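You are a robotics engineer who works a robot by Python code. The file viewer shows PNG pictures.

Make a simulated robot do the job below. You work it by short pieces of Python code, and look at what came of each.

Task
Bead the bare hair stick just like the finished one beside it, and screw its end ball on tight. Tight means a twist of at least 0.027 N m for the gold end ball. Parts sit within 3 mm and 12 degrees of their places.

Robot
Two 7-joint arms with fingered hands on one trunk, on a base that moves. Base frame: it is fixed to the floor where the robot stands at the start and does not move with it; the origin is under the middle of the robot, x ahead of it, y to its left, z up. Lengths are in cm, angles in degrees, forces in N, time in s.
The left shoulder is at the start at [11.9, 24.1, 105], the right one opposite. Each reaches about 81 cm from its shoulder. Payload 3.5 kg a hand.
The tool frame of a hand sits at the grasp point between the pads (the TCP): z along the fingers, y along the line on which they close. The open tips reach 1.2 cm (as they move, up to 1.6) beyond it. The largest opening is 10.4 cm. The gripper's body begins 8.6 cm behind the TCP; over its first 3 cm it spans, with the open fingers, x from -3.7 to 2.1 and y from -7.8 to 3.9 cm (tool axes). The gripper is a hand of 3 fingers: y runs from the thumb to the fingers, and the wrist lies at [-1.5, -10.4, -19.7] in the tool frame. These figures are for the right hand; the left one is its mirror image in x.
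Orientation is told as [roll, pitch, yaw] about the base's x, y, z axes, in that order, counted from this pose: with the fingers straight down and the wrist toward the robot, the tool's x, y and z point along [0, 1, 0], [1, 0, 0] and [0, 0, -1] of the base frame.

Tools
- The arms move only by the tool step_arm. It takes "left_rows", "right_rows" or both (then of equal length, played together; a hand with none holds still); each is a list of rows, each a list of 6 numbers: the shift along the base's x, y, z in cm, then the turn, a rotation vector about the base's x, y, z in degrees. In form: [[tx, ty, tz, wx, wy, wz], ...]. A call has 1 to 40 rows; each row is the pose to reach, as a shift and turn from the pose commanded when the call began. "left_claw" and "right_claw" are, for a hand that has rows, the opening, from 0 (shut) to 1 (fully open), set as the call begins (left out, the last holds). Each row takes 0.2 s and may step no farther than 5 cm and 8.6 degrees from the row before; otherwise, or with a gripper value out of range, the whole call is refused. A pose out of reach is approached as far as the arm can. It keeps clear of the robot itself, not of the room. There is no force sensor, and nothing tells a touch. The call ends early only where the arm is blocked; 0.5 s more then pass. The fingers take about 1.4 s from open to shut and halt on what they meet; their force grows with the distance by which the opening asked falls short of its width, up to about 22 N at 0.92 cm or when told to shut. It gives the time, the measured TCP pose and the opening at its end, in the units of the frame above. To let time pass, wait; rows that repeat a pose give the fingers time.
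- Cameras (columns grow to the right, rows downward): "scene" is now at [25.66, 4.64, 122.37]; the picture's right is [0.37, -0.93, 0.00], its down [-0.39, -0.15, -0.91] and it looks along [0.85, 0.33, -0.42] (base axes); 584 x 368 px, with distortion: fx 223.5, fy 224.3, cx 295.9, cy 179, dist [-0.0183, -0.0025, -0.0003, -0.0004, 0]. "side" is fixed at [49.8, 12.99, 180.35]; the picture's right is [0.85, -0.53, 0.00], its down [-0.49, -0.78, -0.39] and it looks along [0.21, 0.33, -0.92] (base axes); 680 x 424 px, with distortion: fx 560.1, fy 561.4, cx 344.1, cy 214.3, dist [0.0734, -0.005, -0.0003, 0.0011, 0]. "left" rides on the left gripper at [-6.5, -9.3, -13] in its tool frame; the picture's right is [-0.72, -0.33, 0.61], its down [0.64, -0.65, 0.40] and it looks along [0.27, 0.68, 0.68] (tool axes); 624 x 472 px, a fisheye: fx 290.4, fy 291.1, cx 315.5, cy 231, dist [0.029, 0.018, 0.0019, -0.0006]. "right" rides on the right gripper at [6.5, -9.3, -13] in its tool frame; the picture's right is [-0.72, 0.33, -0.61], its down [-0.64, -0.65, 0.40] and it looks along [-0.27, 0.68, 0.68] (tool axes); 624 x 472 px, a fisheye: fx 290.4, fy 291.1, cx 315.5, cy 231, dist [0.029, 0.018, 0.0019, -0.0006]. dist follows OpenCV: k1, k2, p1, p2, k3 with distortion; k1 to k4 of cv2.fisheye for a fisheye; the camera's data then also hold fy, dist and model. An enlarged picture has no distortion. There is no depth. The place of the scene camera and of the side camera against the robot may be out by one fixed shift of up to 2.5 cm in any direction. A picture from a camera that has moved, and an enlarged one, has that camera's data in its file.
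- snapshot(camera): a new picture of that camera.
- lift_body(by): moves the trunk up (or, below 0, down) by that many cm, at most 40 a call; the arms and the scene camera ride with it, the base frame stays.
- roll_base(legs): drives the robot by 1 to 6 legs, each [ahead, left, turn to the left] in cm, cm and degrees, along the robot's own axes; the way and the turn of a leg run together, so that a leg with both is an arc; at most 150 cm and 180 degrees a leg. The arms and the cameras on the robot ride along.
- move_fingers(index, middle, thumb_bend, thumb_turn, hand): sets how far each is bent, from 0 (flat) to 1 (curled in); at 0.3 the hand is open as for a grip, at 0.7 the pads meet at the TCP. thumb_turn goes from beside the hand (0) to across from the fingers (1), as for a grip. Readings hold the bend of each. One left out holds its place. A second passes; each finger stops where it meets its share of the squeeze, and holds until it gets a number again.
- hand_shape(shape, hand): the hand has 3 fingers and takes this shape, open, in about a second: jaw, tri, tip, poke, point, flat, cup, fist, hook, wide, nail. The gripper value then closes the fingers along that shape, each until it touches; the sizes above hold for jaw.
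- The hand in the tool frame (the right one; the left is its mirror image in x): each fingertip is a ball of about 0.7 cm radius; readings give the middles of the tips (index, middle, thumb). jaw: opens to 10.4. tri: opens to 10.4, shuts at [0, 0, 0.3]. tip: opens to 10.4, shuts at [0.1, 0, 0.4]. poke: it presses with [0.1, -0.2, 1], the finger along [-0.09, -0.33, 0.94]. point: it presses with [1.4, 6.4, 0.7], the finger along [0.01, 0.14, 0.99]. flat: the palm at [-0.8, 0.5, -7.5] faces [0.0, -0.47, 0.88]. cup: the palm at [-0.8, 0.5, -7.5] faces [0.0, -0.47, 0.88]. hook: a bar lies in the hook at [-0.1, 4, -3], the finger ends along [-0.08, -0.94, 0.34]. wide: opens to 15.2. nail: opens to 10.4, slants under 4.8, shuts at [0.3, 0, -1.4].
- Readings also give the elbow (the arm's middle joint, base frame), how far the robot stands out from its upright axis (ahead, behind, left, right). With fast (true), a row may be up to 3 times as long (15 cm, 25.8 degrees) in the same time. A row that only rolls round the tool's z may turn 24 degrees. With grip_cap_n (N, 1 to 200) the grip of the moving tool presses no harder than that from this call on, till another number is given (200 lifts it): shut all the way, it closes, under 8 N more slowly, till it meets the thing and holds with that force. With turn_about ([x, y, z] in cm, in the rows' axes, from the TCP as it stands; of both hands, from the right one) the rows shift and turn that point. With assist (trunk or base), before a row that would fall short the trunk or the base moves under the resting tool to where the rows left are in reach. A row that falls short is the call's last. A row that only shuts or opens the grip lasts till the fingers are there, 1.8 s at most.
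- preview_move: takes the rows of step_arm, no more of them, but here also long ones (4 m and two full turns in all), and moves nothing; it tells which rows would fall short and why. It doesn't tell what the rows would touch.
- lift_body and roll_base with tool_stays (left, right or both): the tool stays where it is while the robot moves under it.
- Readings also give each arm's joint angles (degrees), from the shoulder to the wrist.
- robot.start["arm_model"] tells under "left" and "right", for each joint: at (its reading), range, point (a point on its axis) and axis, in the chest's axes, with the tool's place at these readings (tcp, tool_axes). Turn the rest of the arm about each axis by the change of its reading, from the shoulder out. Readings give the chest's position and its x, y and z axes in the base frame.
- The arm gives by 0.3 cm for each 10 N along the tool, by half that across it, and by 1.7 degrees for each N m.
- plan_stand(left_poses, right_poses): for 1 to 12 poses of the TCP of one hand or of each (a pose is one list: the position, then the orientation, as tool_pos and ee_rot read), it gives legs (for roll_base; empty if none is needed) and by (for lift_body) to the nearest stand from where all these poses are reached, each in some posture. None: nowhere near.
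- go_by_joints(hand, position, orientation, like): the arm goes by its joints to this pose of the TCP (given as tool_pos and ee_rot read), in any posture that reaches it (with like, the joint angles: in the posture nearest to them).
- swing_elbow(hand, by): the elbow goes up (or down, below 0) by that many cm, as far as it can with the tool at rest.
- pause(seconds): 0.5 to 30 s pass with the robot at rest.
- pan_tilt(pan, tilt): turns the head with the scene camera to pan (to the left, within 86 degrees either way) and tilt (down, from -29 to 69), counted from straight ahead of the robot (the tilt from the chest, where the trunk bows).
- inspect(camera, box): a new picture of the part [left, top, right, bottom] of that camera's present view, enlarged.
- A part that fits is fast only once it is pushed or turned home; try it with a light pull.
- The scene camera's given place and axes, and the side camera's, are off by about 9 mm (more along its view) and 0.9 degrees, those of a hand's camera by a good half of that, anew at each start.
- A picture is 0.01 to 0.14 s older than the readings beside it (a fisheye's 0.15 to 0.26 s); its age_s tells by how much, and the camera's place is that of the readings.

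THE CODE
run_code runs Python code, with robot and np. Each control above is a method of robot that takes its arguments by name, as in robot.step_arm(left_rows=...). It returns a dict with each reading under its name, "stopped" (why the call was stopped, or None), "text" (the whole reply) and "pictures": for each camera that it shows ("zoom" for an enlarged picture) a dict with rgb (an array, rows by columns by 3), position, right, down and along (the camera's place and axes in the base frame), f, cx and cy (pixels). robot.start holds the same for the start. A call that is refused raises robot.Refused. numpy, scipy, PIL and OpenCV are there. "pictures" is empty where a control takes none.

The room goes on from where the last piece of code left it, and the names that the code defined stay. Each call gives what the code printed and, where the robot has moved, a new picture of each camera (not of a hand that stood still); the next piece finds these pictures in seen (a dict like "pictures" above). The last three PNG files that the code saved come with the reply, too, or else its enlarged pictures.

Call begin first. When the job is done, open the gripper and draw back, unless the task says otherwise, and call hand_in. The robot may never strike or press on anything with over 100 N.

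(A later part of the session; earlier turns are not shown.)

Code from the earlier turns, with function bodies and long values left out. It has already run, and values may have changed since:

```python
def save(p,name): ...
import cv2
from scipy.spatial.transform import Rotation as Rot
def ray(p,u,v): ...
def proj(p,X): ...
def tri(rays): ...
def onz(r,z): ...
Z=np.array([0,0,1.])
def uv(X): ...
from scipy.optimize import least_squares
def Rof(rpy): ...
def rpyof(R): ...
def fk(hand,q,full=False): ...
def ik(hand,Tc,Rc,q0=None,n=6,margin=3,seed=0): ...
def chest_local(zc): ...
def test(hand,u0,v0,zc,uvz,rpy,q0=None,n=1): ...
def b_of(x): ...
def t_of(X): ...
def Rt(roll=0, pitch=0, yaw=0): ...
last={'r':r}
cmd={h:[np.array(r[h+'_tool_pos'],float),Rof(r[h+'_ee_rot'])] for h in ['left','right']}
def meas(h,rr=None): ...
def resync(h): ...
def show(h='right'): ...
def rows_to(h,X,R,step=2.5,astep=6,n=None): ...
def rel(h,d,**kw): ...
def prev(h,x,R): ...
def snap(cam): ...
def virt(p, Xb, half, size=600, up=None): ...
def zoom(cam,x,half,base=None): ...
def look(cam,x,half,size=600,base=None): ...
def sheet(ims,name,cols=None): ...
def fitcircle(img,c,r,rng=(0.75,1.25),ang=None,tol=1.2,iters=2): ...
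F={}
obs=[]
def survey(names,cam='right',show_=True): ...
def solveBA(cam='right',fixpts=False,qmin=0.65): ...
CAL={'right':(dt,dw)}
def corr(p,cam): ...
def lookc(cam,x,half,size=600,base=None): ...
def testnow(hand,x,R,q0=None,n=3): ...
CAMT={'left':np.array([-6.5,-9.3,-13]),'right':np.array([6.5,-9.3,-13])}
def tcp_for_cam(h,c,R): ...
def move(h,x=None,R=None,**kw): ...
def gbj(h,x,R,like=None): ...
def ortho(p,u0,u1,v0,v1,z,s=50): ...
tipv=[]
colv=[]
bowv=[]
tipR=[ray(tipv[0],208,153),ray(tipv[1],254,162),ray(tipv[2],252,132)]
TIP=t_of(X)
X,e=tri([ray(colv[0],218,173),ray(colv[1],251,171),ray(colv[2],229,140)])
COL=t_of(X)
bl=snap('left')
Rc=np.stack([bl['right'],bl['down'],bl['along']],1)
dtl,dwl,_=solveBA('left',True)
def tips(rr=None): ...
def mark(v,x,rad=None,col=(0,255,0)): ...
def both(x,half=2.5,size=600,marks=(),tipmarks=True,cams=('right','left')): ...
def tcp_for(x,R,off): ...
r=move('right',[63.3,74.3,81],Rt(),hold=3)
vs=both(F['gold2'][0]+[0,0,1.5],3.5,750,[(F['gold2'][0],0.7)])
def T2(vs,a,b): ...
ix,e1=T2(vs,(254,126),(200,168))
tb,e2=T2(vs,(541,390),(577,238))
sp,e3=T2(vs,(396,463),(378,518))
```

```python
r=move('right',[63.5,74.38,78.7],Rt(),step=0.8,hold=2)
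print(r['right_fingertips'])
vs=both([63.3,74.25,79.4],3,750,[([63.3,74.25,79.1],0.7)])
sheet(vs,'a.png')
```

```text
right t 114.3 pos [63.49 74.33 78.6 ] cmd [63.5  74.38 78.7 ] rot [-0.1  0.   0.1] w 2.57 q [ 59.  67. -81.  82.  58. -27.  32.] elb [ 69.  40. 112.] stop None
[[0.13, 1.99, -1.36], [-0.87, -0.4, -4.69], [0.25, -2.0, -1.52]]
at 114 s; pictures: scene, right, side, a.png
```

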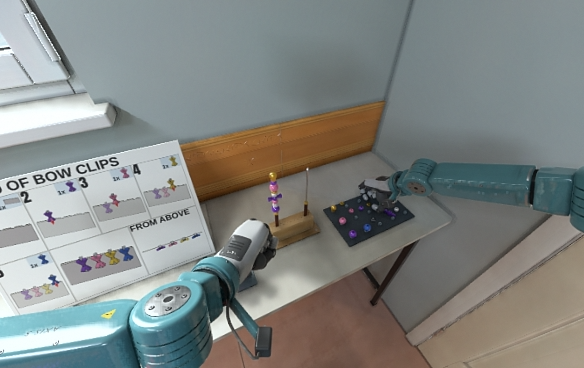

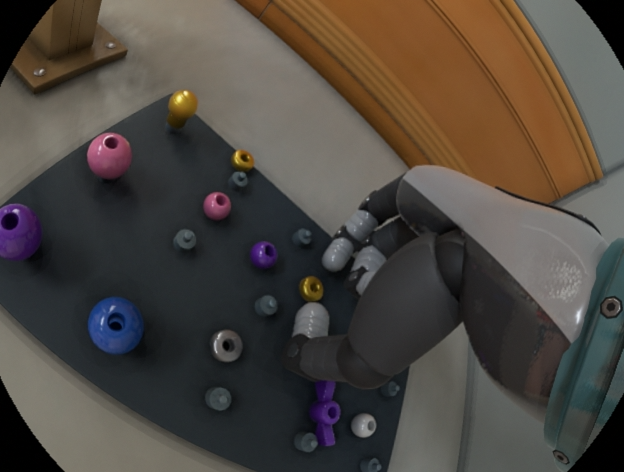

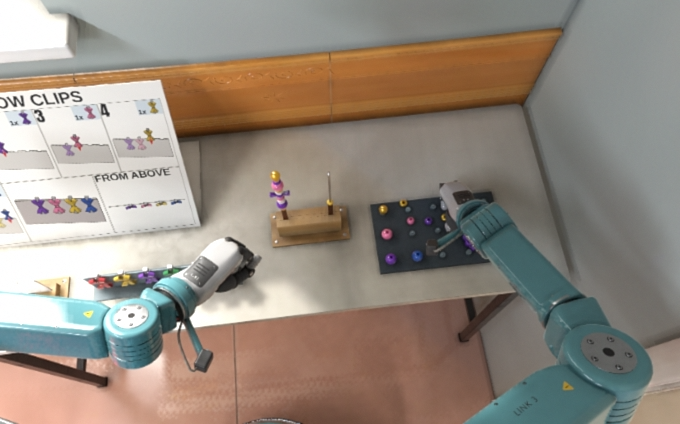

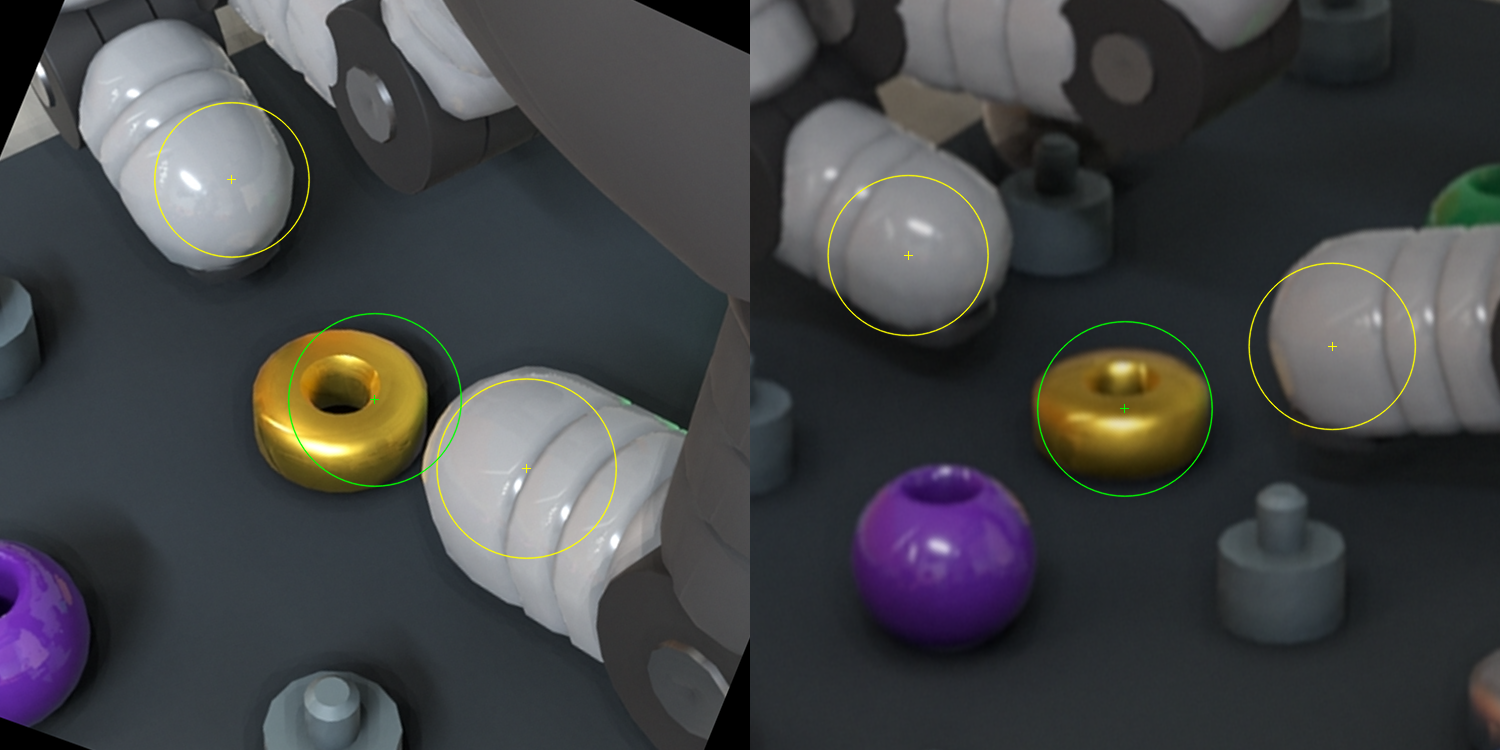

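```python
cm=[([58,66,96],(0,0,0)),([58,70,92],(0,0,45)),([60,66,92],(0,0,-40)),([62,72,90],(0,20,0)),([62,69,92],(0,-25,0)),([62,68,92],(25,0,0)),([62,68,93],(-20,0,-10)),([62,74,90],(0,0,70)),([66,72,88],(0,0,-20)),([56,70,89],(0,0,10))]
ms=[([57.89,66.03,95.98],(0,.1,0)),([57.9,69.98,91.84],(-.2,0,45.1)),([60.1,65.89,91.99],(.1,.1,-40.1)),([61.84,72.02,89.94],(0,20,-.1)),([61.93,69,91.85],(.1,-24.9,-.2)),([61.98,68.06,91.9],(24.8,-.1,.1)),([62.09,67.99,92.88],(-20,-.3,-10)),([61.87,73.97,89.89],(.1,-.1,69.9)),([66,71.89,87.99],(.1,0,-20.2)),([55.98,69.97,88.98],(-.2,-.1,10.1))]
vw=[]
for o in obs:
    if o['cam']=='right' and tuple(o['C']) not in [v[0] for v in vw]: vw.append((tuple(o['C']),o['Rc']))
print(len(vw))
Ps=[];Rs=[]
for (C,Rc),(x,rot) in zip(vw,cm):
    R=Rt(*rot); Ps.append(R.T@(np.array(C)-b_of(x))); Rs.append(R.T@Rc)
Rm=Rot.from_matrix(np.array(Rs)).mean().as_matrix()
for p,Rr in zip(Ps,Rs): print(p,Rot.from_matrix(Rr@Rm.T).as_rotvec(degrees=True))
print(np.mean(Ps,0),Rm)
def BA2(poses,sp=0.04,sr=0.07):
    O=[o for o in obs if o['cam']=='right' and o['q']>0.65]
    nm=sorted({o['name'] for o in O}); keys=[v[0] for v in vw]
    def f(x):
        pm=x[:3]; RM=Rm@Rot.from_rotvec(x[3:6],degrees=True).as_matrix(); Pn=x[6:6+3*len(nm)].reshape(-1,3); Vn=x[6+3*len(nm):].reshape(-1,6); res=[]
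        RR=[Rot.from_rotvec(Vn[i,3:],degrees=True).as_matrix()@Rt(*poses[i][1]) for i in range(len(keys))]
        for o in O:
            i=keys.index(tuple(o['C'])); R=RR[i]; C=b_of(poses[i][0])+Vn[i,:3]+R@pm
            d=R@RM@np.linalg.solve(o['Rc'],o['ray'][1]); d/=np.linalg.norm(d)
            res+=list(np.cross(b_of(Pn[nm.index(o['name'])])-C,d)/0.01)
        return np.r_[res,(Vn[:,:3]/sp).ravel(),(Vn[:,3:]/sr).ravel()]
    s=least_squares(f,np.r_[CAMT['right'],0,0,0,np.array([F[k][0] for k in nm]).ravel(),np.zeros(6*len(keys))],loss='soft_l1')
    x=s.x; Vn=x[6+3*len(nm):].reshape(-1,6); print('mount',x[:6],'cost',s.cost,'view sd',Vn.std(0)); 
    Pn=dict(zip(nm,x[6:6+3*len(nm)].reshape(-1,3))); print(Pn)
    return x[:3],Rm@Rot.from_rotvec(x[3:6],degrees=True).as_matrix(),Pn
A1=BA2(cm); A2=BA2(ms)
```

```text
10
[  6.67  -9.43 -13.13] [ 0.09  0.02 -0.07]
[  6.8   -9.35 -13.01] [-0.11 -0.16 -0.12]
[  6.41  -9.44 -13.04] [0.17 0.11 0.08]
[  6.63  -9.44 -13.07] [-0.09  0.06 -0.  ]
[  6.68  -9.39 -13.12] [0.23 0.09 0.12]
[  6.7   -9.53 -12.94] [-0.12 -0.12 -0.21]
[  6.58  -9.53 -13.01] [-0.18 -0.04  0.07]
[  6.71  -9.22 -13.03] [-0.1   0.07  0.01]
[  6.62  -9.58 -13.1 ] [0.02 0.18 0.26]
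[  6.68  -9.39 -13.05] [ 0.09 -0.22 -0.12]
[  6.65  -9.43 -13.05] [[-0.72 -0.64 -0.27]
 [ 0.33 -0.65  0.68]
 [-0.61  0.4   0.68]]
mount [  6.63  -8.81 -12.92  -0.03   0.25  -0.15] cost 31.37895777423949 view sd [0.02 0.03 0.04 0.08 0.05 0.13]
{'Bblue': array([56.42, 66.79, 80.24]), 'Bpink': array([51.37, 71.81, 80.23]), 'Bpurple': array([51.38, 66.78, 80.23]), 'ball': array([51.35, 76.86, 80.62]), 'green': array([67.27, 72.96, 79.38]), 'pink': array([56.48, 74.36, 79.34]), 'purple': array([59.92, 73.92, 79.35]), 'white1': array([68.05, 77.77, 79.38]), 'white2': array([69.71, 68.84, 79.39])}
mount [  6.58  -8.87 -12.9    0.11   0.22  -0.11] cost 38.19501776262816 view sd [0.04 0.08 0.06 0.04 0.09 0.14]
{'Bblue': array([56.37, 66.72, 80.32]), 'Bpink': array([51.35, 71.7 , 80.31]), 'Bpurple': array([51.37, 66.7 , 80.31]), 'ball': array([51.33, 76.72, 80.71]), 'green': array([67.15, 72.86, 79.45]), 'pink': array([56.43, 74.24, 79.43]), 'purple': array([59.85, 73.8 , 79.44]), 'white1': array([67.92, 77.62, 79.46]), 'white2': array([69.58, 68.76, 79.46])}
at 114 s; pictures: none, as the robot has not moved
```

```python
PM,RM,Pn=A1
for k,p in Pn.items(): F[k][0]=p
LC={}
def corr(p,cam):
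    q=dict(p)
    if cam=='right':
        X,R=cmd['right']; q['position']=X+R@PM; q['right'],q['down'],q['along']=(R@RM).T
    elif cam=='left' and 'PM' in LC:
        X,R=cmd['left']; q['position']=X+R@LC['PM']; q['right'],q['down'],q['along']=(R@LC['RM']).T
    return q
def tips(rr=None):
    rr=rr or last['r']; X,R=cmd['right']
    return np.array([t_of(X+R@np.array(f)) for f in rr['right_fingertips']])
# re-derive tip/collar with the command-based camera
def reray(v,px,rawRc_C,pose):
    pass
b=snap('left'); X,R=cmd['left']; Rc=np.stack([b['right'],b['down'],b['along']],1)
LC['PM']=R.T@(np.array(b['position'])+Rc@dtl-X); LC['RM']=R.T@Rc@Rot.from_rotvec(dwl,degrees=True).as_matrix(); print(LC)
MAT=78.72
vs=both([63.3,74.35,79.3],3,750,[([63.25,74.42,79.0],0.7),(F['purple'][0],0.7)])
sheet(vs,'a.png')
```

```text
{'PM': array([ -6.66,  -8.98, -13.33]), 'RM': array([[-0.72,  0.64,  0.27],
       [-0.32, -0.65,  0.69],
       [ 0.62,  0.41,  0.67]])}
at 114 s; pictures: a.png
```

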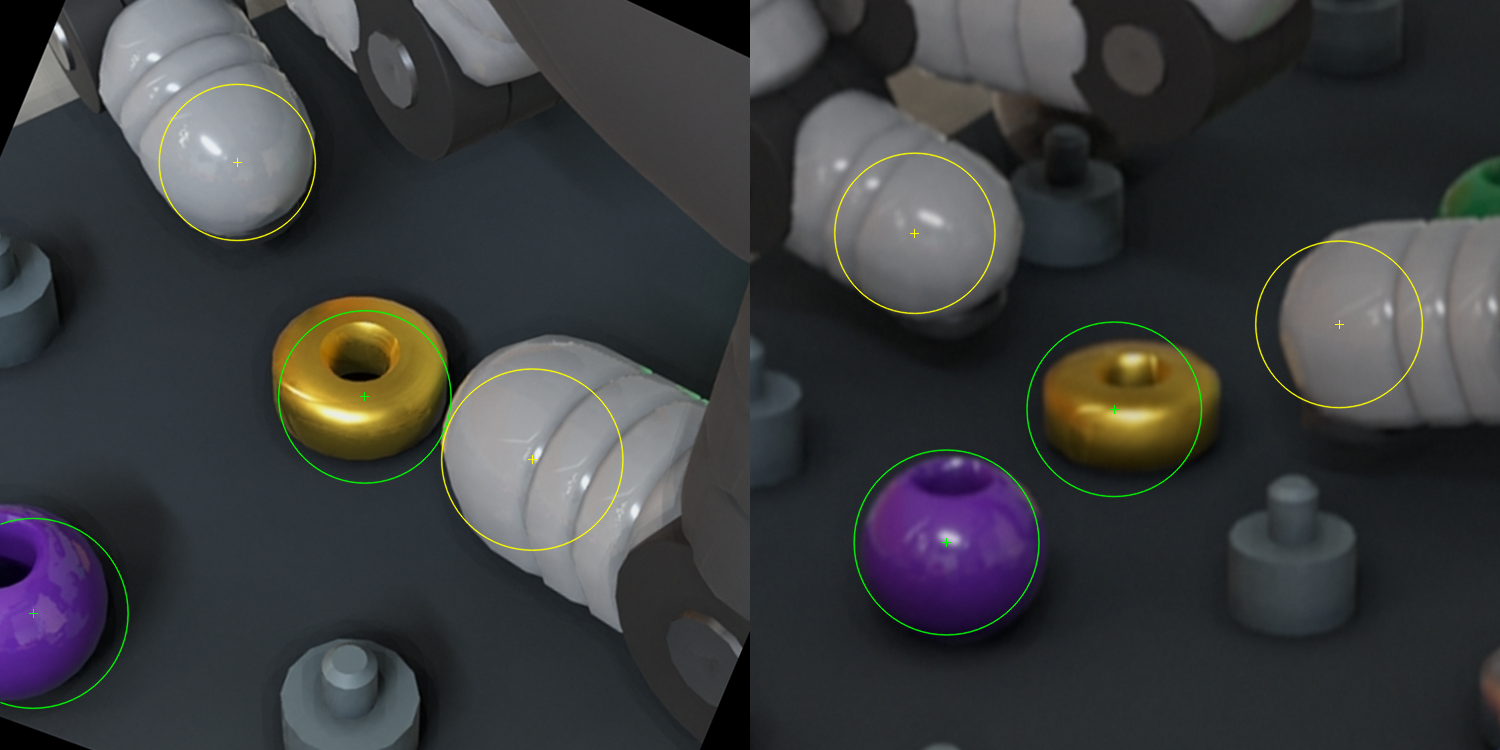

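```python
def intool(v,px,ztool):
    X,R=cmd['right']; o,d=ray(v,*px); o=R.T@(o-X); d=R.T@d
    return o+d*(ztool-o[2])/d[2]
print(intool(vs[0],(238,157),-1.42),intool(vs[0],(545,438),-1.5),intool(vs[0],(360,378),-0.42))
print(T2(vs,(238,157),(187,236)),T2(vs,(545,438),(625,324)),T2(vs,(360,378),(382,405)))
```

```text
[ 0.12  1.98 -1.42] [ 0.04 -1.89 -1.5 ] [ 0.22  0.14 -0.42]
(array([63.35, 76.22, 80.14]), 0.09) (array([63.46, 72.32, 80.22]), 0.143) (array([63.29, 74.39, 79.1 ]), 0.12)
at 114 s; pictures: none, as the robot has not moved
```

```python
r=move('right',[63.45,74.43,78.25],Rt(),step=0.25,hold=2)
print(r['right_fingertips'])
vs=both([63.3,74.35,79.3],3,750,tipmarks=False)
sheet(vs,'a.png')
print(intool(vs[0],(375,375),-1))
```

```text
right t 115.2 pos [63.56 74.5  78.1 ] cmd [63.45 74.43 78.25] rot [-0.1  0.   0.1] w 2.57 q [ 58.  67. -81.  80.  58. -26.  31.] elb [ 68.  40. 112.] stop None
[[0.13, 1.99, -1.36], [-0.87, -0.4, -4.69], [0.25, -2.0, -1.52]]
[ 0.12 -0.05 -1.  ]
at 115 s; pictures: scene, right, side, a.png
```

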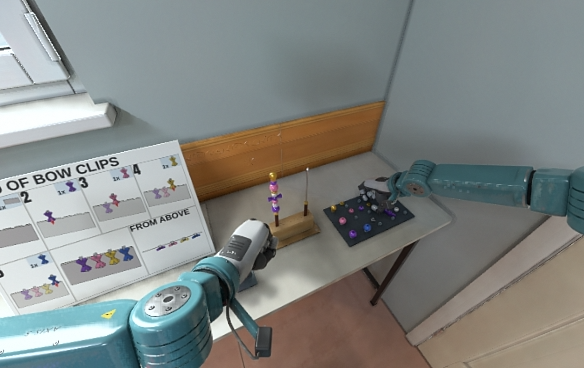

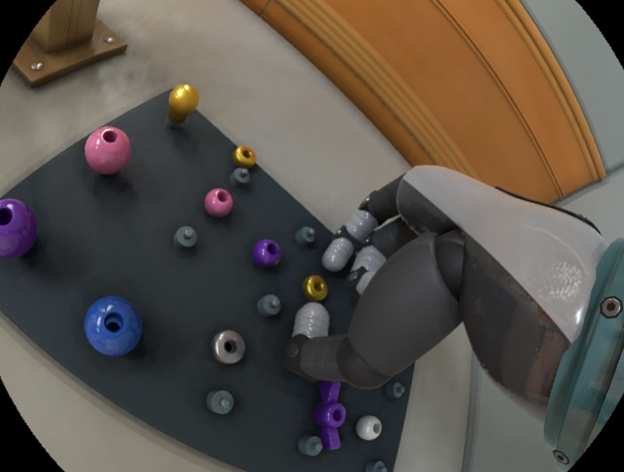

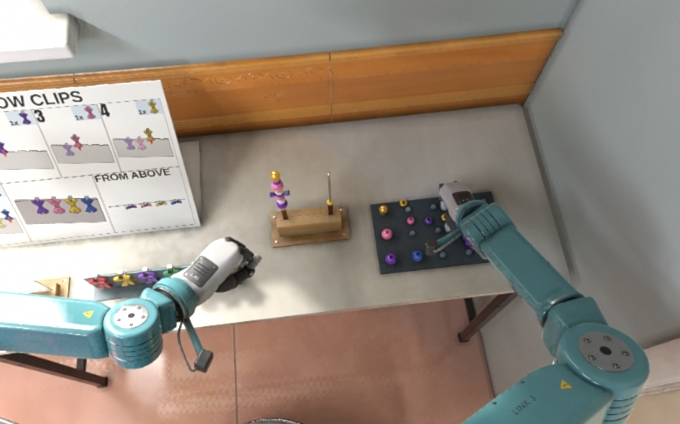

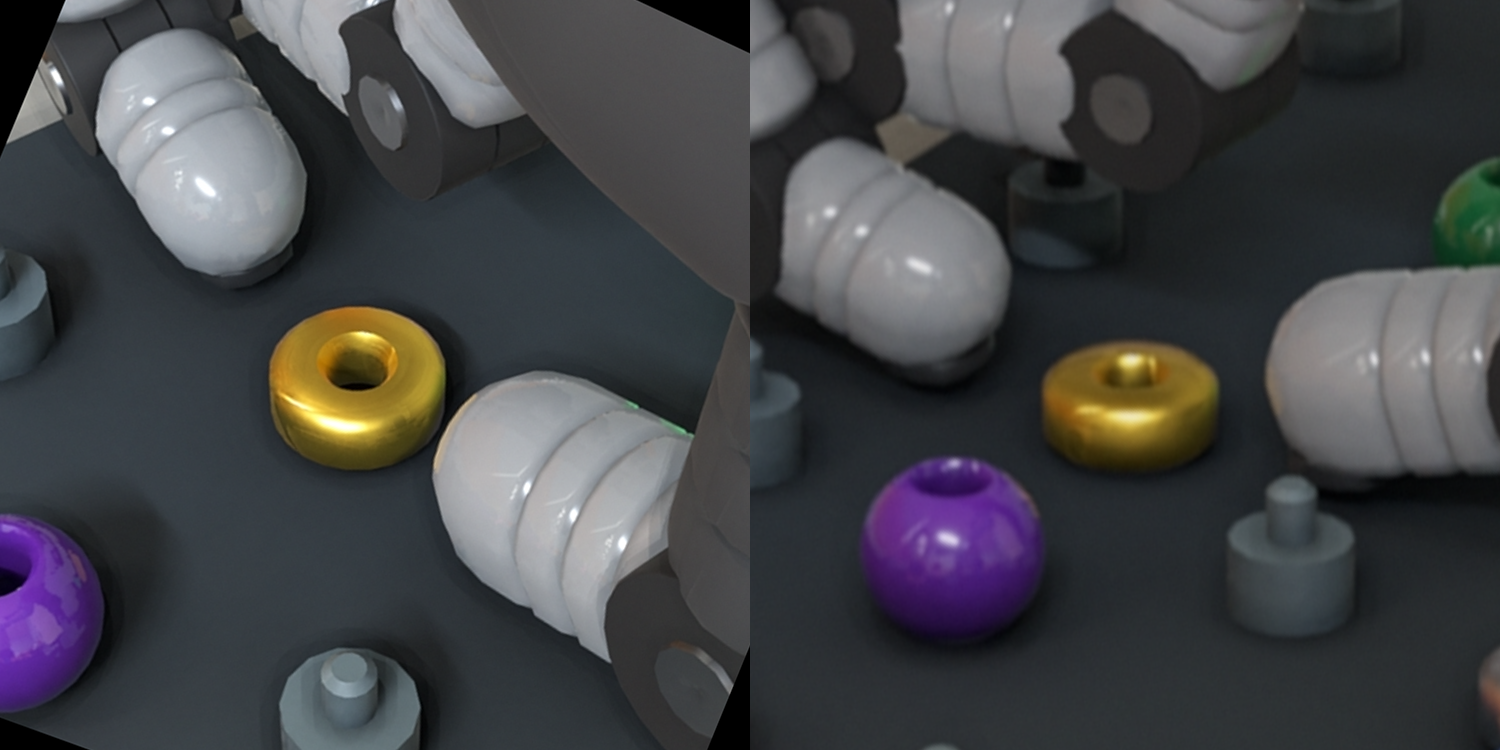

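```python
def track(a,b,box):
    x0,y0,x1,y1=box; t=cv2.cvtColor(a[y0:y1,x0:x1],cv2.COLOR_RGB2GRAY); g=cv2.cvtColor(b,cv2.COLOR_RGB2GRAY)
    m=60; X0=max(0,x0-m);Y0=max(0,y0-m); s=cv2.matchTemplate(g[Y0:y1+m,X0:x1+m],t,cv2.TM_CCOEFF_NORMED)
    _,mx,_,loc=cv2.minMaxLoc(s); return np.array([loc[0]+X0-x0,loc[1]+Y0-y0]),round(mx,2)
v0=vs[1]['raw']
for zz in [78.15,78.05,77.95]:
    r=move('right',[63.45,74.43,zz],Rt(),hold=2)
    v=lookc('left',[63.3,74.35,79.3],3,750)['rgb']
    d1=track(v0,v,(90,200,270,340)); d2=track(v0,v,(510,270,700,440)); d3=track(v0,v,(320,40,440,170))
    print(zz,d1,d2,d3,r['right_fingertips'])
    exp=(78.25-zz)*125*0.9
    if min(d1[0][1],d2[0][1])<exp-7: break
sheet([v0,v],'a.png')
```

```text
right t 115.9 pos [63.56 74.38 78.02] cmd [63.45 74.43 78.15] rot [-0.1  0.   0.1] w 2.57 q [ 58.  67. -81.  80.  58. -26.  31.] elb [ 69.  40. 112.] stop None
78.15 (array([ 1, 12]), 1.0) (array([ 1, 12]), 1.0) (array([ 1, 12]), 0.99) [[0.13, 1.99, -1.36], [-0.87, -0.4, -4.69], [0.25, -2.0, -1.52]]
right t 116.6 pos [63.48 74.41 77.82] cmd [63.45 74.43 78.05] rot [-0.1  0.   0.1] w 2.57 q [ 58.  66. -81.  80.  58. -26.  31.] elb [ 69.  40. 112.] stop None
78.05 (array([ 2, 17]), 1.0) (array([ 1, 18]), 1.0) (array([ 1, 18]), 0.99) [[0.13, 1.99, -1.36], [-0.87, -0.4, -4.69], [0.25, -2.0, -1.52]]
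right t 117.3 pos [63.44 74.47 77.86] cmd [63.45 74.43 77.95] rot [-0.1  0.   0.1] w 2.57 q [ 58.  66. -81.  80.  58. -26.  31.] elb [ 68.  40. 112.] stop None
77.95 (array([-8, 28]), 1.0) (array([-10,  29]), 0.99) (array([-10,  30]), 0.99) [[0.13, 1.99, -1.36], [-0.87, -0.4, -4.69], [0.25, -2.0, -1.52]]
at 117 s; pictures: scene, side, a.png
```

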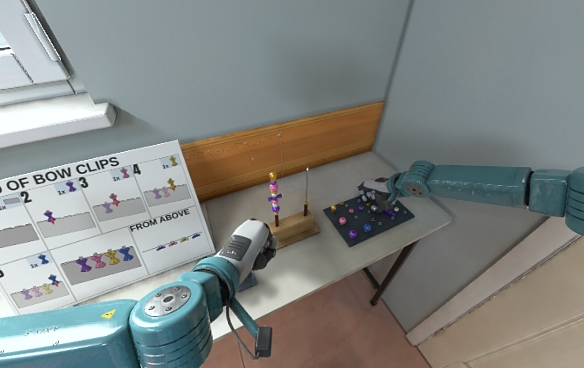

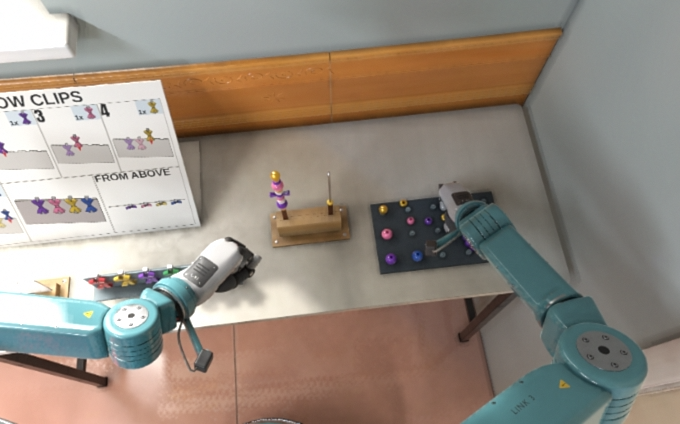

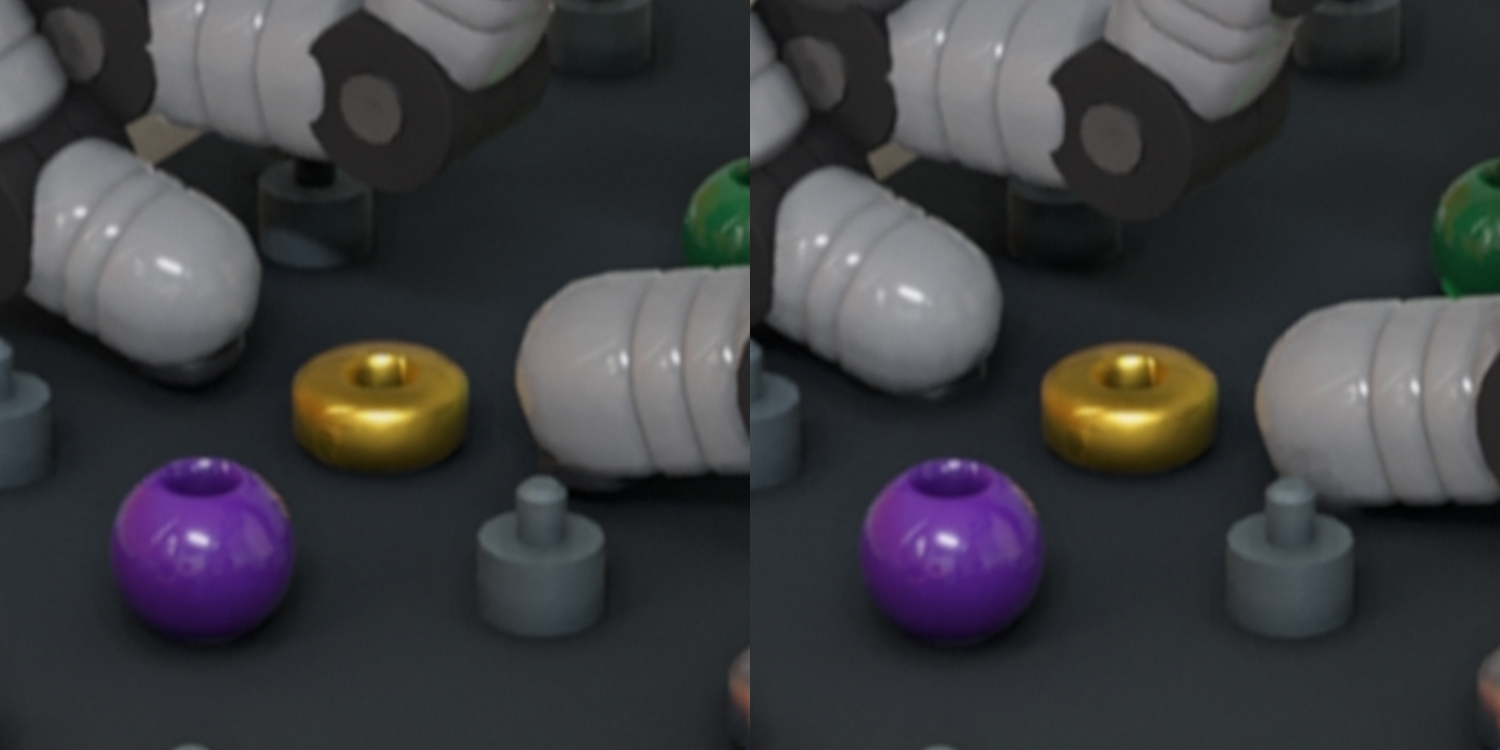

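```python
r=move('right',[63.45,74.40,78.12],Rt(),hold=2)
va=both([63.3,74.35,79.3],2.5,500,tipmarks=False)
r=move('right',claw=0,grip_cap_n=5,hold=6); print(r['right_fingertips'])
vb=both([63.3,74.35,79.3],2.5,500,tipmarks=False)
r=rel('right',[0,0,2.4],step=0.8,hold=1); print(r['right_fingertips'])
vc=both([63.3,74.35,81.7],2.5,500,tipmarks=False)
sheet([va[0],vb[0],vc[0],va[1],vb[1],vc[1]],'a.png',3)
```

```text
right t 118.1 pos [63.45 74.45 77.98] cmd [63.45 74.4  78.12] rot [-0.1  0.   0.1] w 2.48 q [ 58.  66. -81.  80.  58. -26.  31.] elb [ 69.  40. 112.] stop None
right t 120.3 pos [63.52 74.41 78.07] cmd [63.45 74.4  78.12] rot [-0.1  0.   0.1] w 0.77 q [ 58.  67. -81.  80.  58. -26.  31.] elb [ 69.  40. 112.] stop None
[[0.4, 1.02, -1.3], [-0.82, -0.31, -5.6], [0.32, -1.43, -1.56]]
right t 121.7 pos [63.49 74.43 80.45] cmd [63.45 74.4  80.52] rot [-0.1  0.   0.1] w 0.74 q [ 60.  69. -80.  84.  58. -30.  31.] elb [ 69.  40. 113.] stop None
[[0.4, 1.02, -1.3], [-0.88, -0.29, -5.68], [0.32, -1.43, -1.56]]
at 122 s; pictures: scene, right, side, a.png
```

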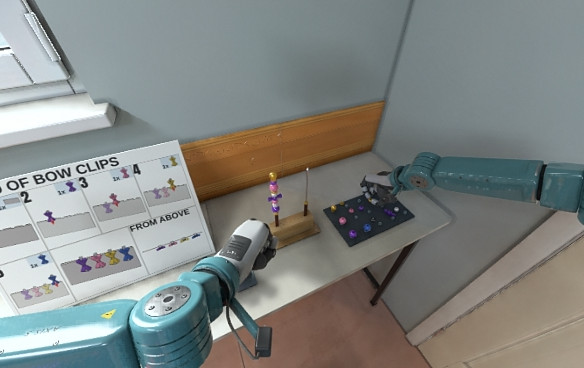

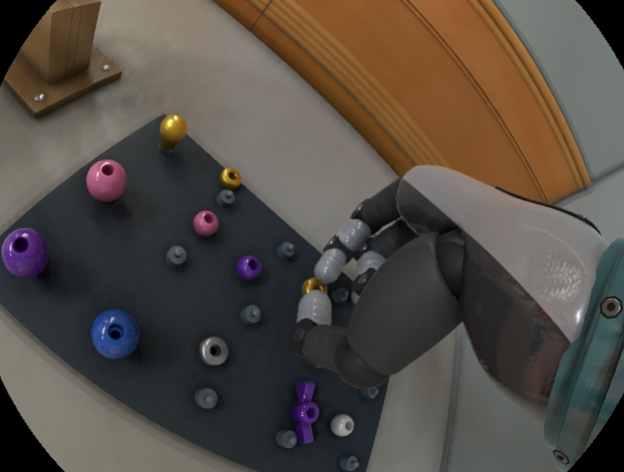

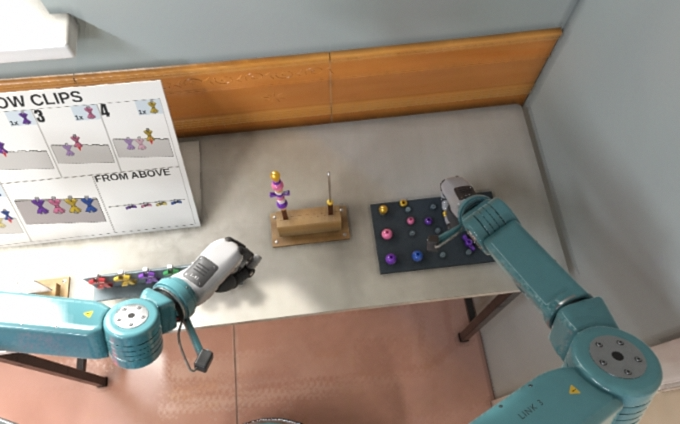

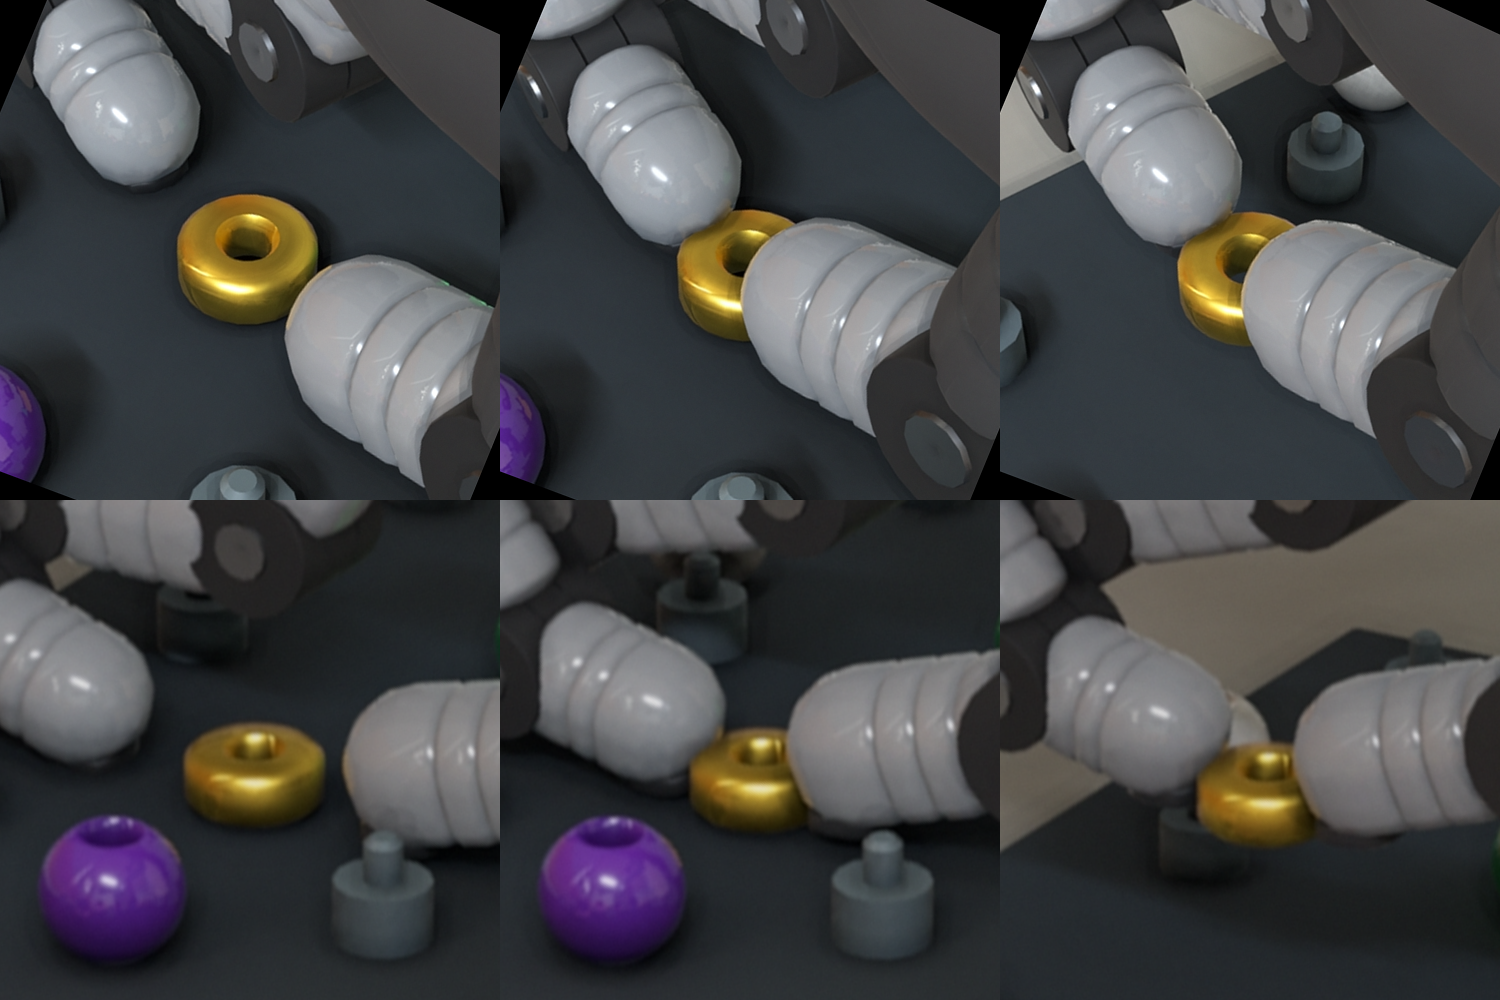

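```python
TIP=np.array([41.05,75.75,100.56])
RT=Rt(yaw=55); off=np.array([0.3,-0.15,-0.85])
r=move('right',[60,74.4,96],Rt(yaw=15),step=2)
r=move('right',[52,75.5,105],Rt(yaw=40),step=2)
r=move('right',tcp_for(TIP+[0,0,4],RT,off),RT,step=2)
r=move('right',tcp_for(TIP+[0,0,1.3],RT,off),RT,step=0.7,hold=2)
vs=both(TIP+[0,0,0.7],2,800,tipmarks=False); sheet(vs,'a.png')
```

```text
right t 123.7 pos [60.09 74.28 96.06] cmd [60.  74.4 96. ] rot [ 0.   0.1 15. ] w 0.73 q [ 76.  77. -74.  97.  81. -49.   6.] elb [ 71.  38. 118.] stop None
right t 125.6 pos [ 51.99  75.57 104.89] cmd [ 52.   75.5 105. ] rot [-0.1  0.2 39.9] w 0.67 q [ 89.  68. -71.  94.  97. -66. -16.] elb [ 69.  42. 119.] stop None
right t 127.3 pos [ 41.12  76.06 103.57] cmd [ 41.1   76.08 103.71] rot [ 0.   0.1 55. ] w 0.66 q [ 88.  55. -71.  94.  96. -66. -18.] elb [ 65.  48. 118.] stop None
right t 128.5 pos [ 40.9   75.98 100.65] cmd [ 41.1   76.08 101.01] rot [ 0.   0.1 55. ] w 0.66 q [ 84.  55. -72.  95.  94. -63. -19.] elb [ 66.  48. 117.] stop None
at 129 s; pictures: scene, right, side, a.png
```

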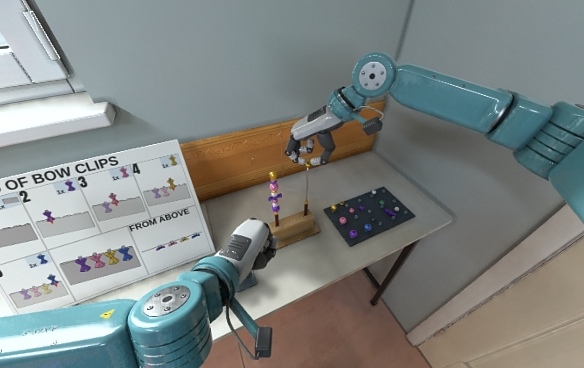

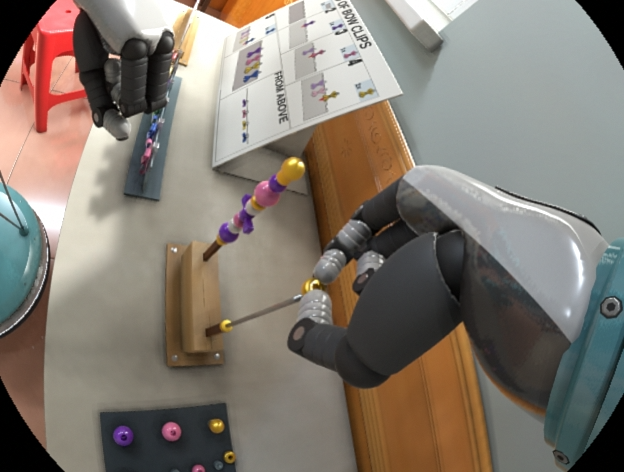

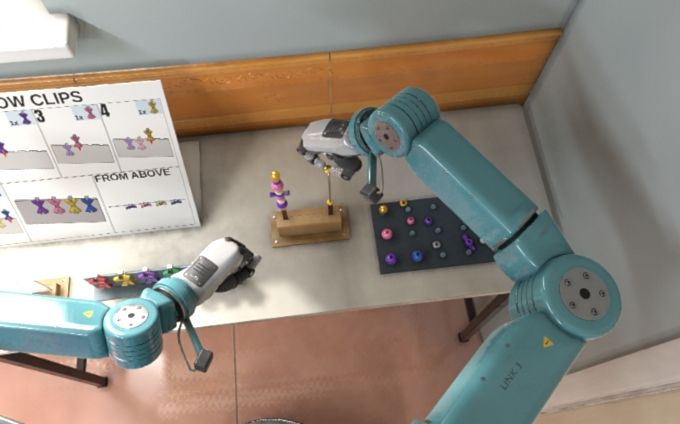

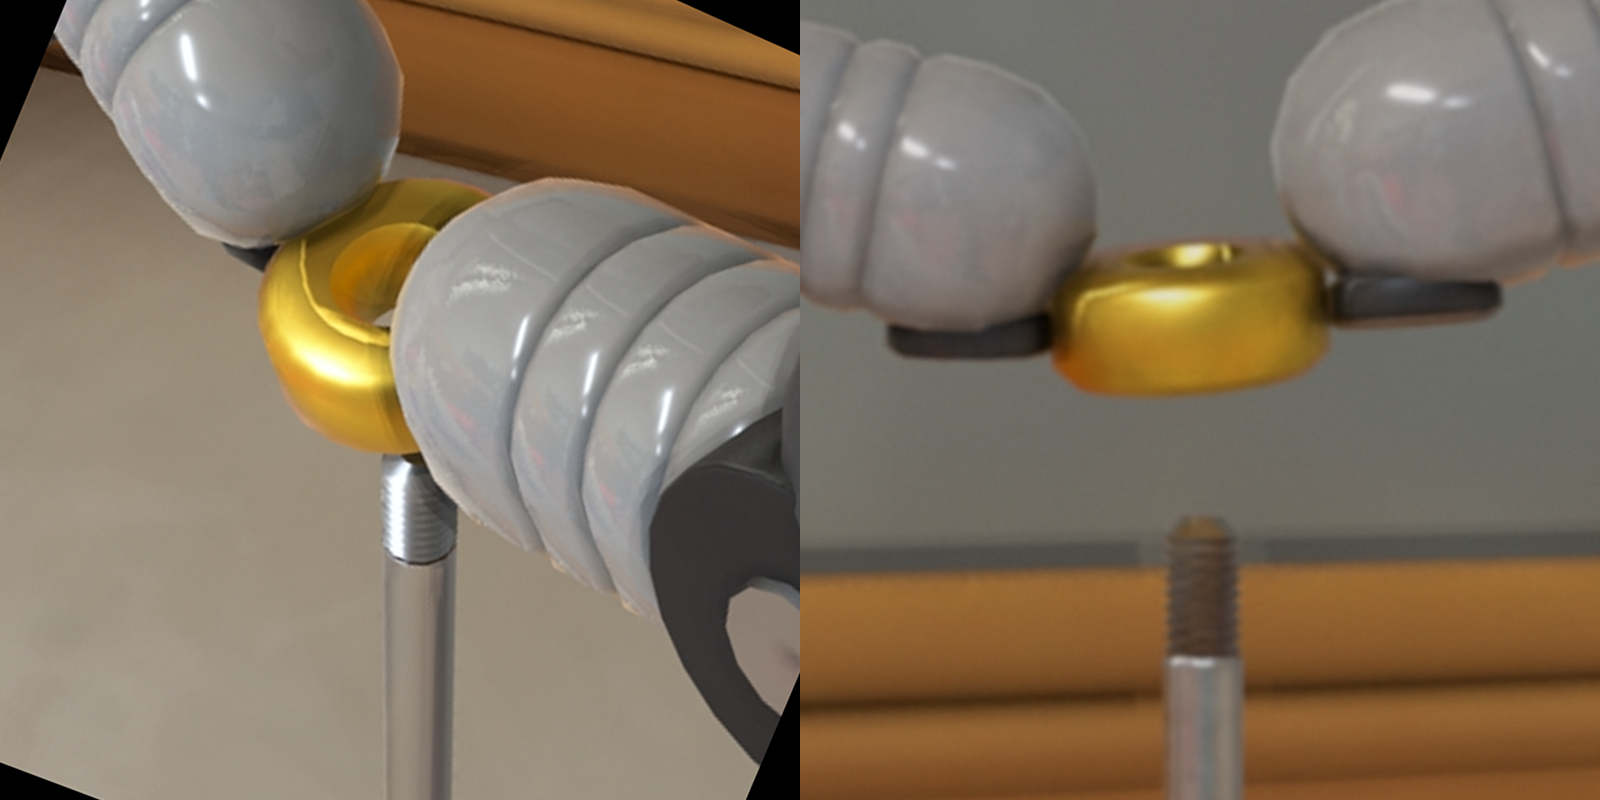

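```python
def hdirs(vs): return [t_of(v['right']) for v in vs]
def lateral(vs,dx):
    # dx: offsets (cm) of the bead from the stick along each view's right axis -> table u,v offset
    A=np.array([h[:2] for h in hdirs(vs)]); return np.r_[np.linalg.solve(A,np.array(dx,float)),0]
def align(axis_t,pivot_t,shift=(0,0,0),frac=1.0,**kw):
    a=b_of(axis_t); a/=np.linalg.norm(a); w=np.cross(a,Z); ang=np.arcsin(np.linalg.norm(w))
    Q=Rot.from_rotvec(w/np.linalg.norm(w)*ang*frac).as_matrix()
    X,R=cmd['right']; p=b_of(pivot_t)
    return move('right',t_of(p+Q@(X-p))+np.array(shift,float),Q@R,**kw)
L_f=t_of(vs[1]['along']); L_f[2]=0; L_f/=np.linalg.norm(L_f); L_r=t_of(vs[1]['right'])
ax=np.array([0,0,1])-np.tan(np.radians(13))*L_f-np.tan(np.radians(3))*L_r
d=lateral(vs,[-0.09,-0.055]); print(d,ax)
r=align(ax,TIP+[0,0,1.3],-d,astep=3,hold=2)
vs=both(TIP+[0,0,0.7],2,800,tipmarks=False); sheet(vs,'a.png')
```

```text
[-0.09 -0.03  0.  ] [-0.18 -0.16  1.  ]
right t 130.0 pos [ 40.9   75.89 100.86] cmd [ 41.03  75.97 100.97] rot [13.  -3.  54.6] w 0.67 q [ 81.  52. -69.  83. 108. -67. -26.] elb [ 65.  49. 116.] stop None
at 130 s; pictures: scene, right, side, a.png
```

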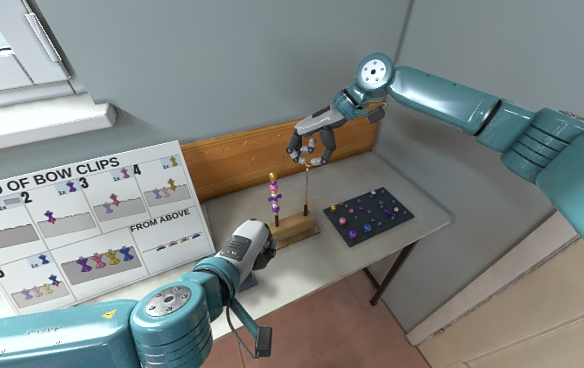

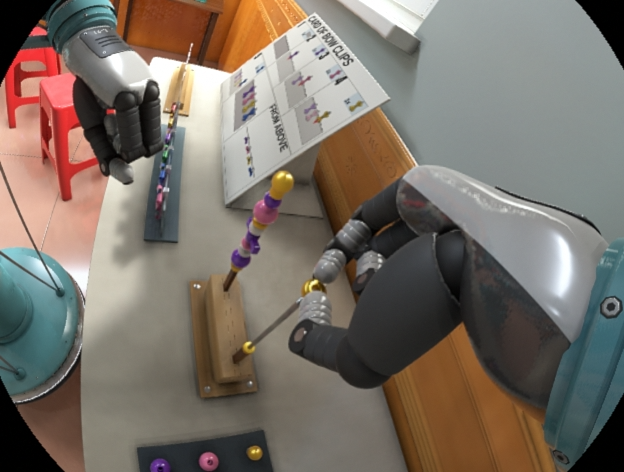

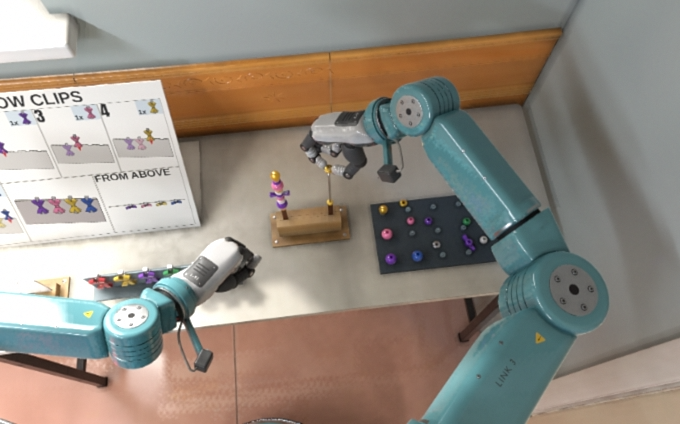

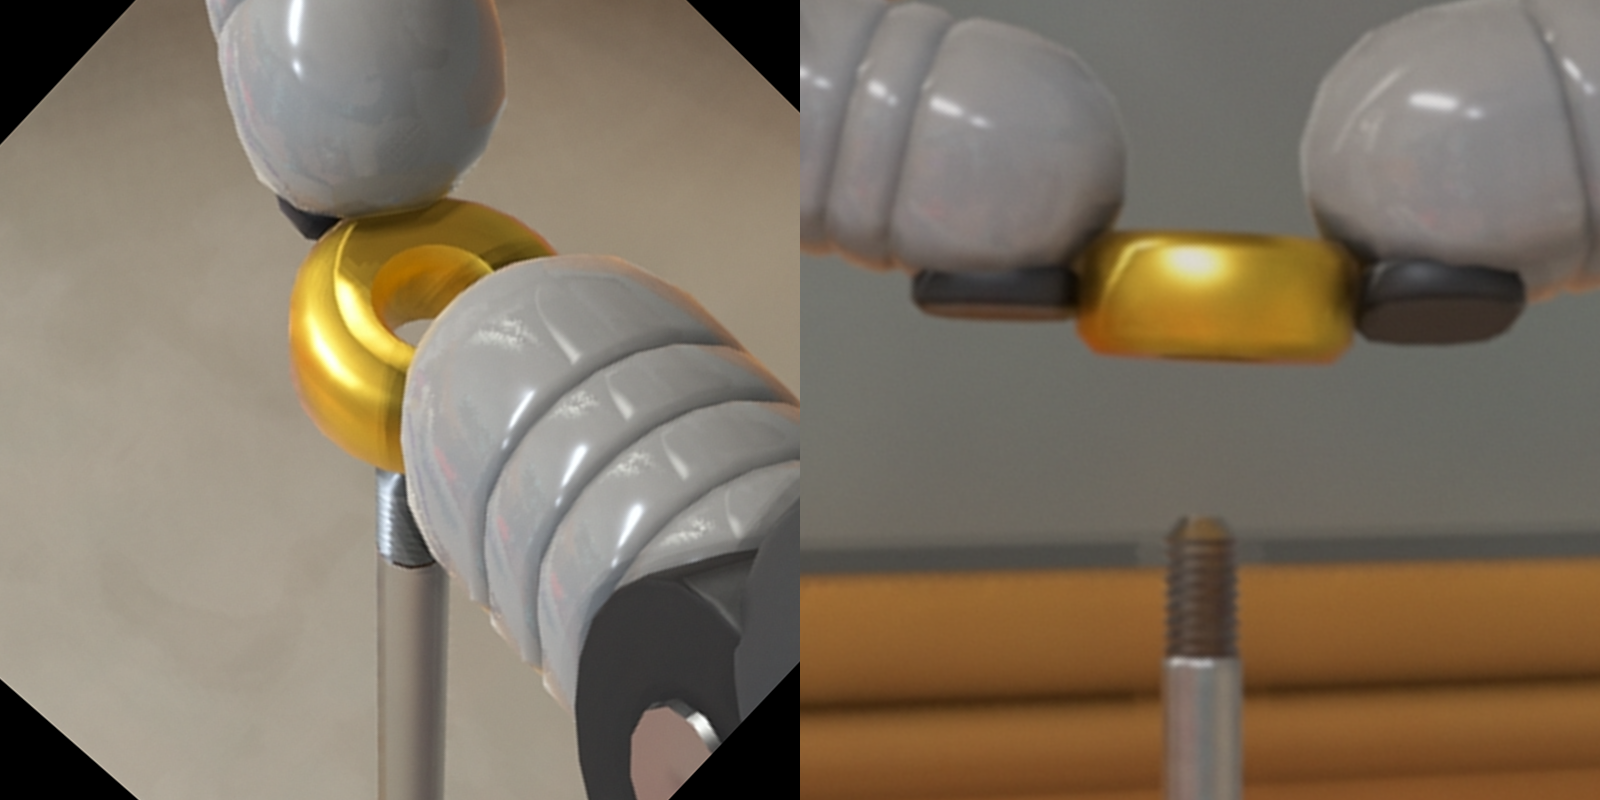

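```python
d=lateral(vs,[0.085,0.075]); print(d)
r=rel('right',-d+[0,0,-0.62],step=0.3,hold=2)
vs=both(TIP+[0,0,0.3],1.5,600,tipmarks=False); sheet(vs,'a.png')
```

```text
[0.1  0.01 0.  ]
right t 131.1 pos [ 40.86  76.   100.25] cmd [ 40.93  75.97 100.35] rot [12.9 -3.  54.6] w 0.67 q [ 81.  52. -69.  83. 108. -66. -27.] elb [ 64.  49. 116.] stop None
at 131 s; pictures: scene, right, side, a.png
```

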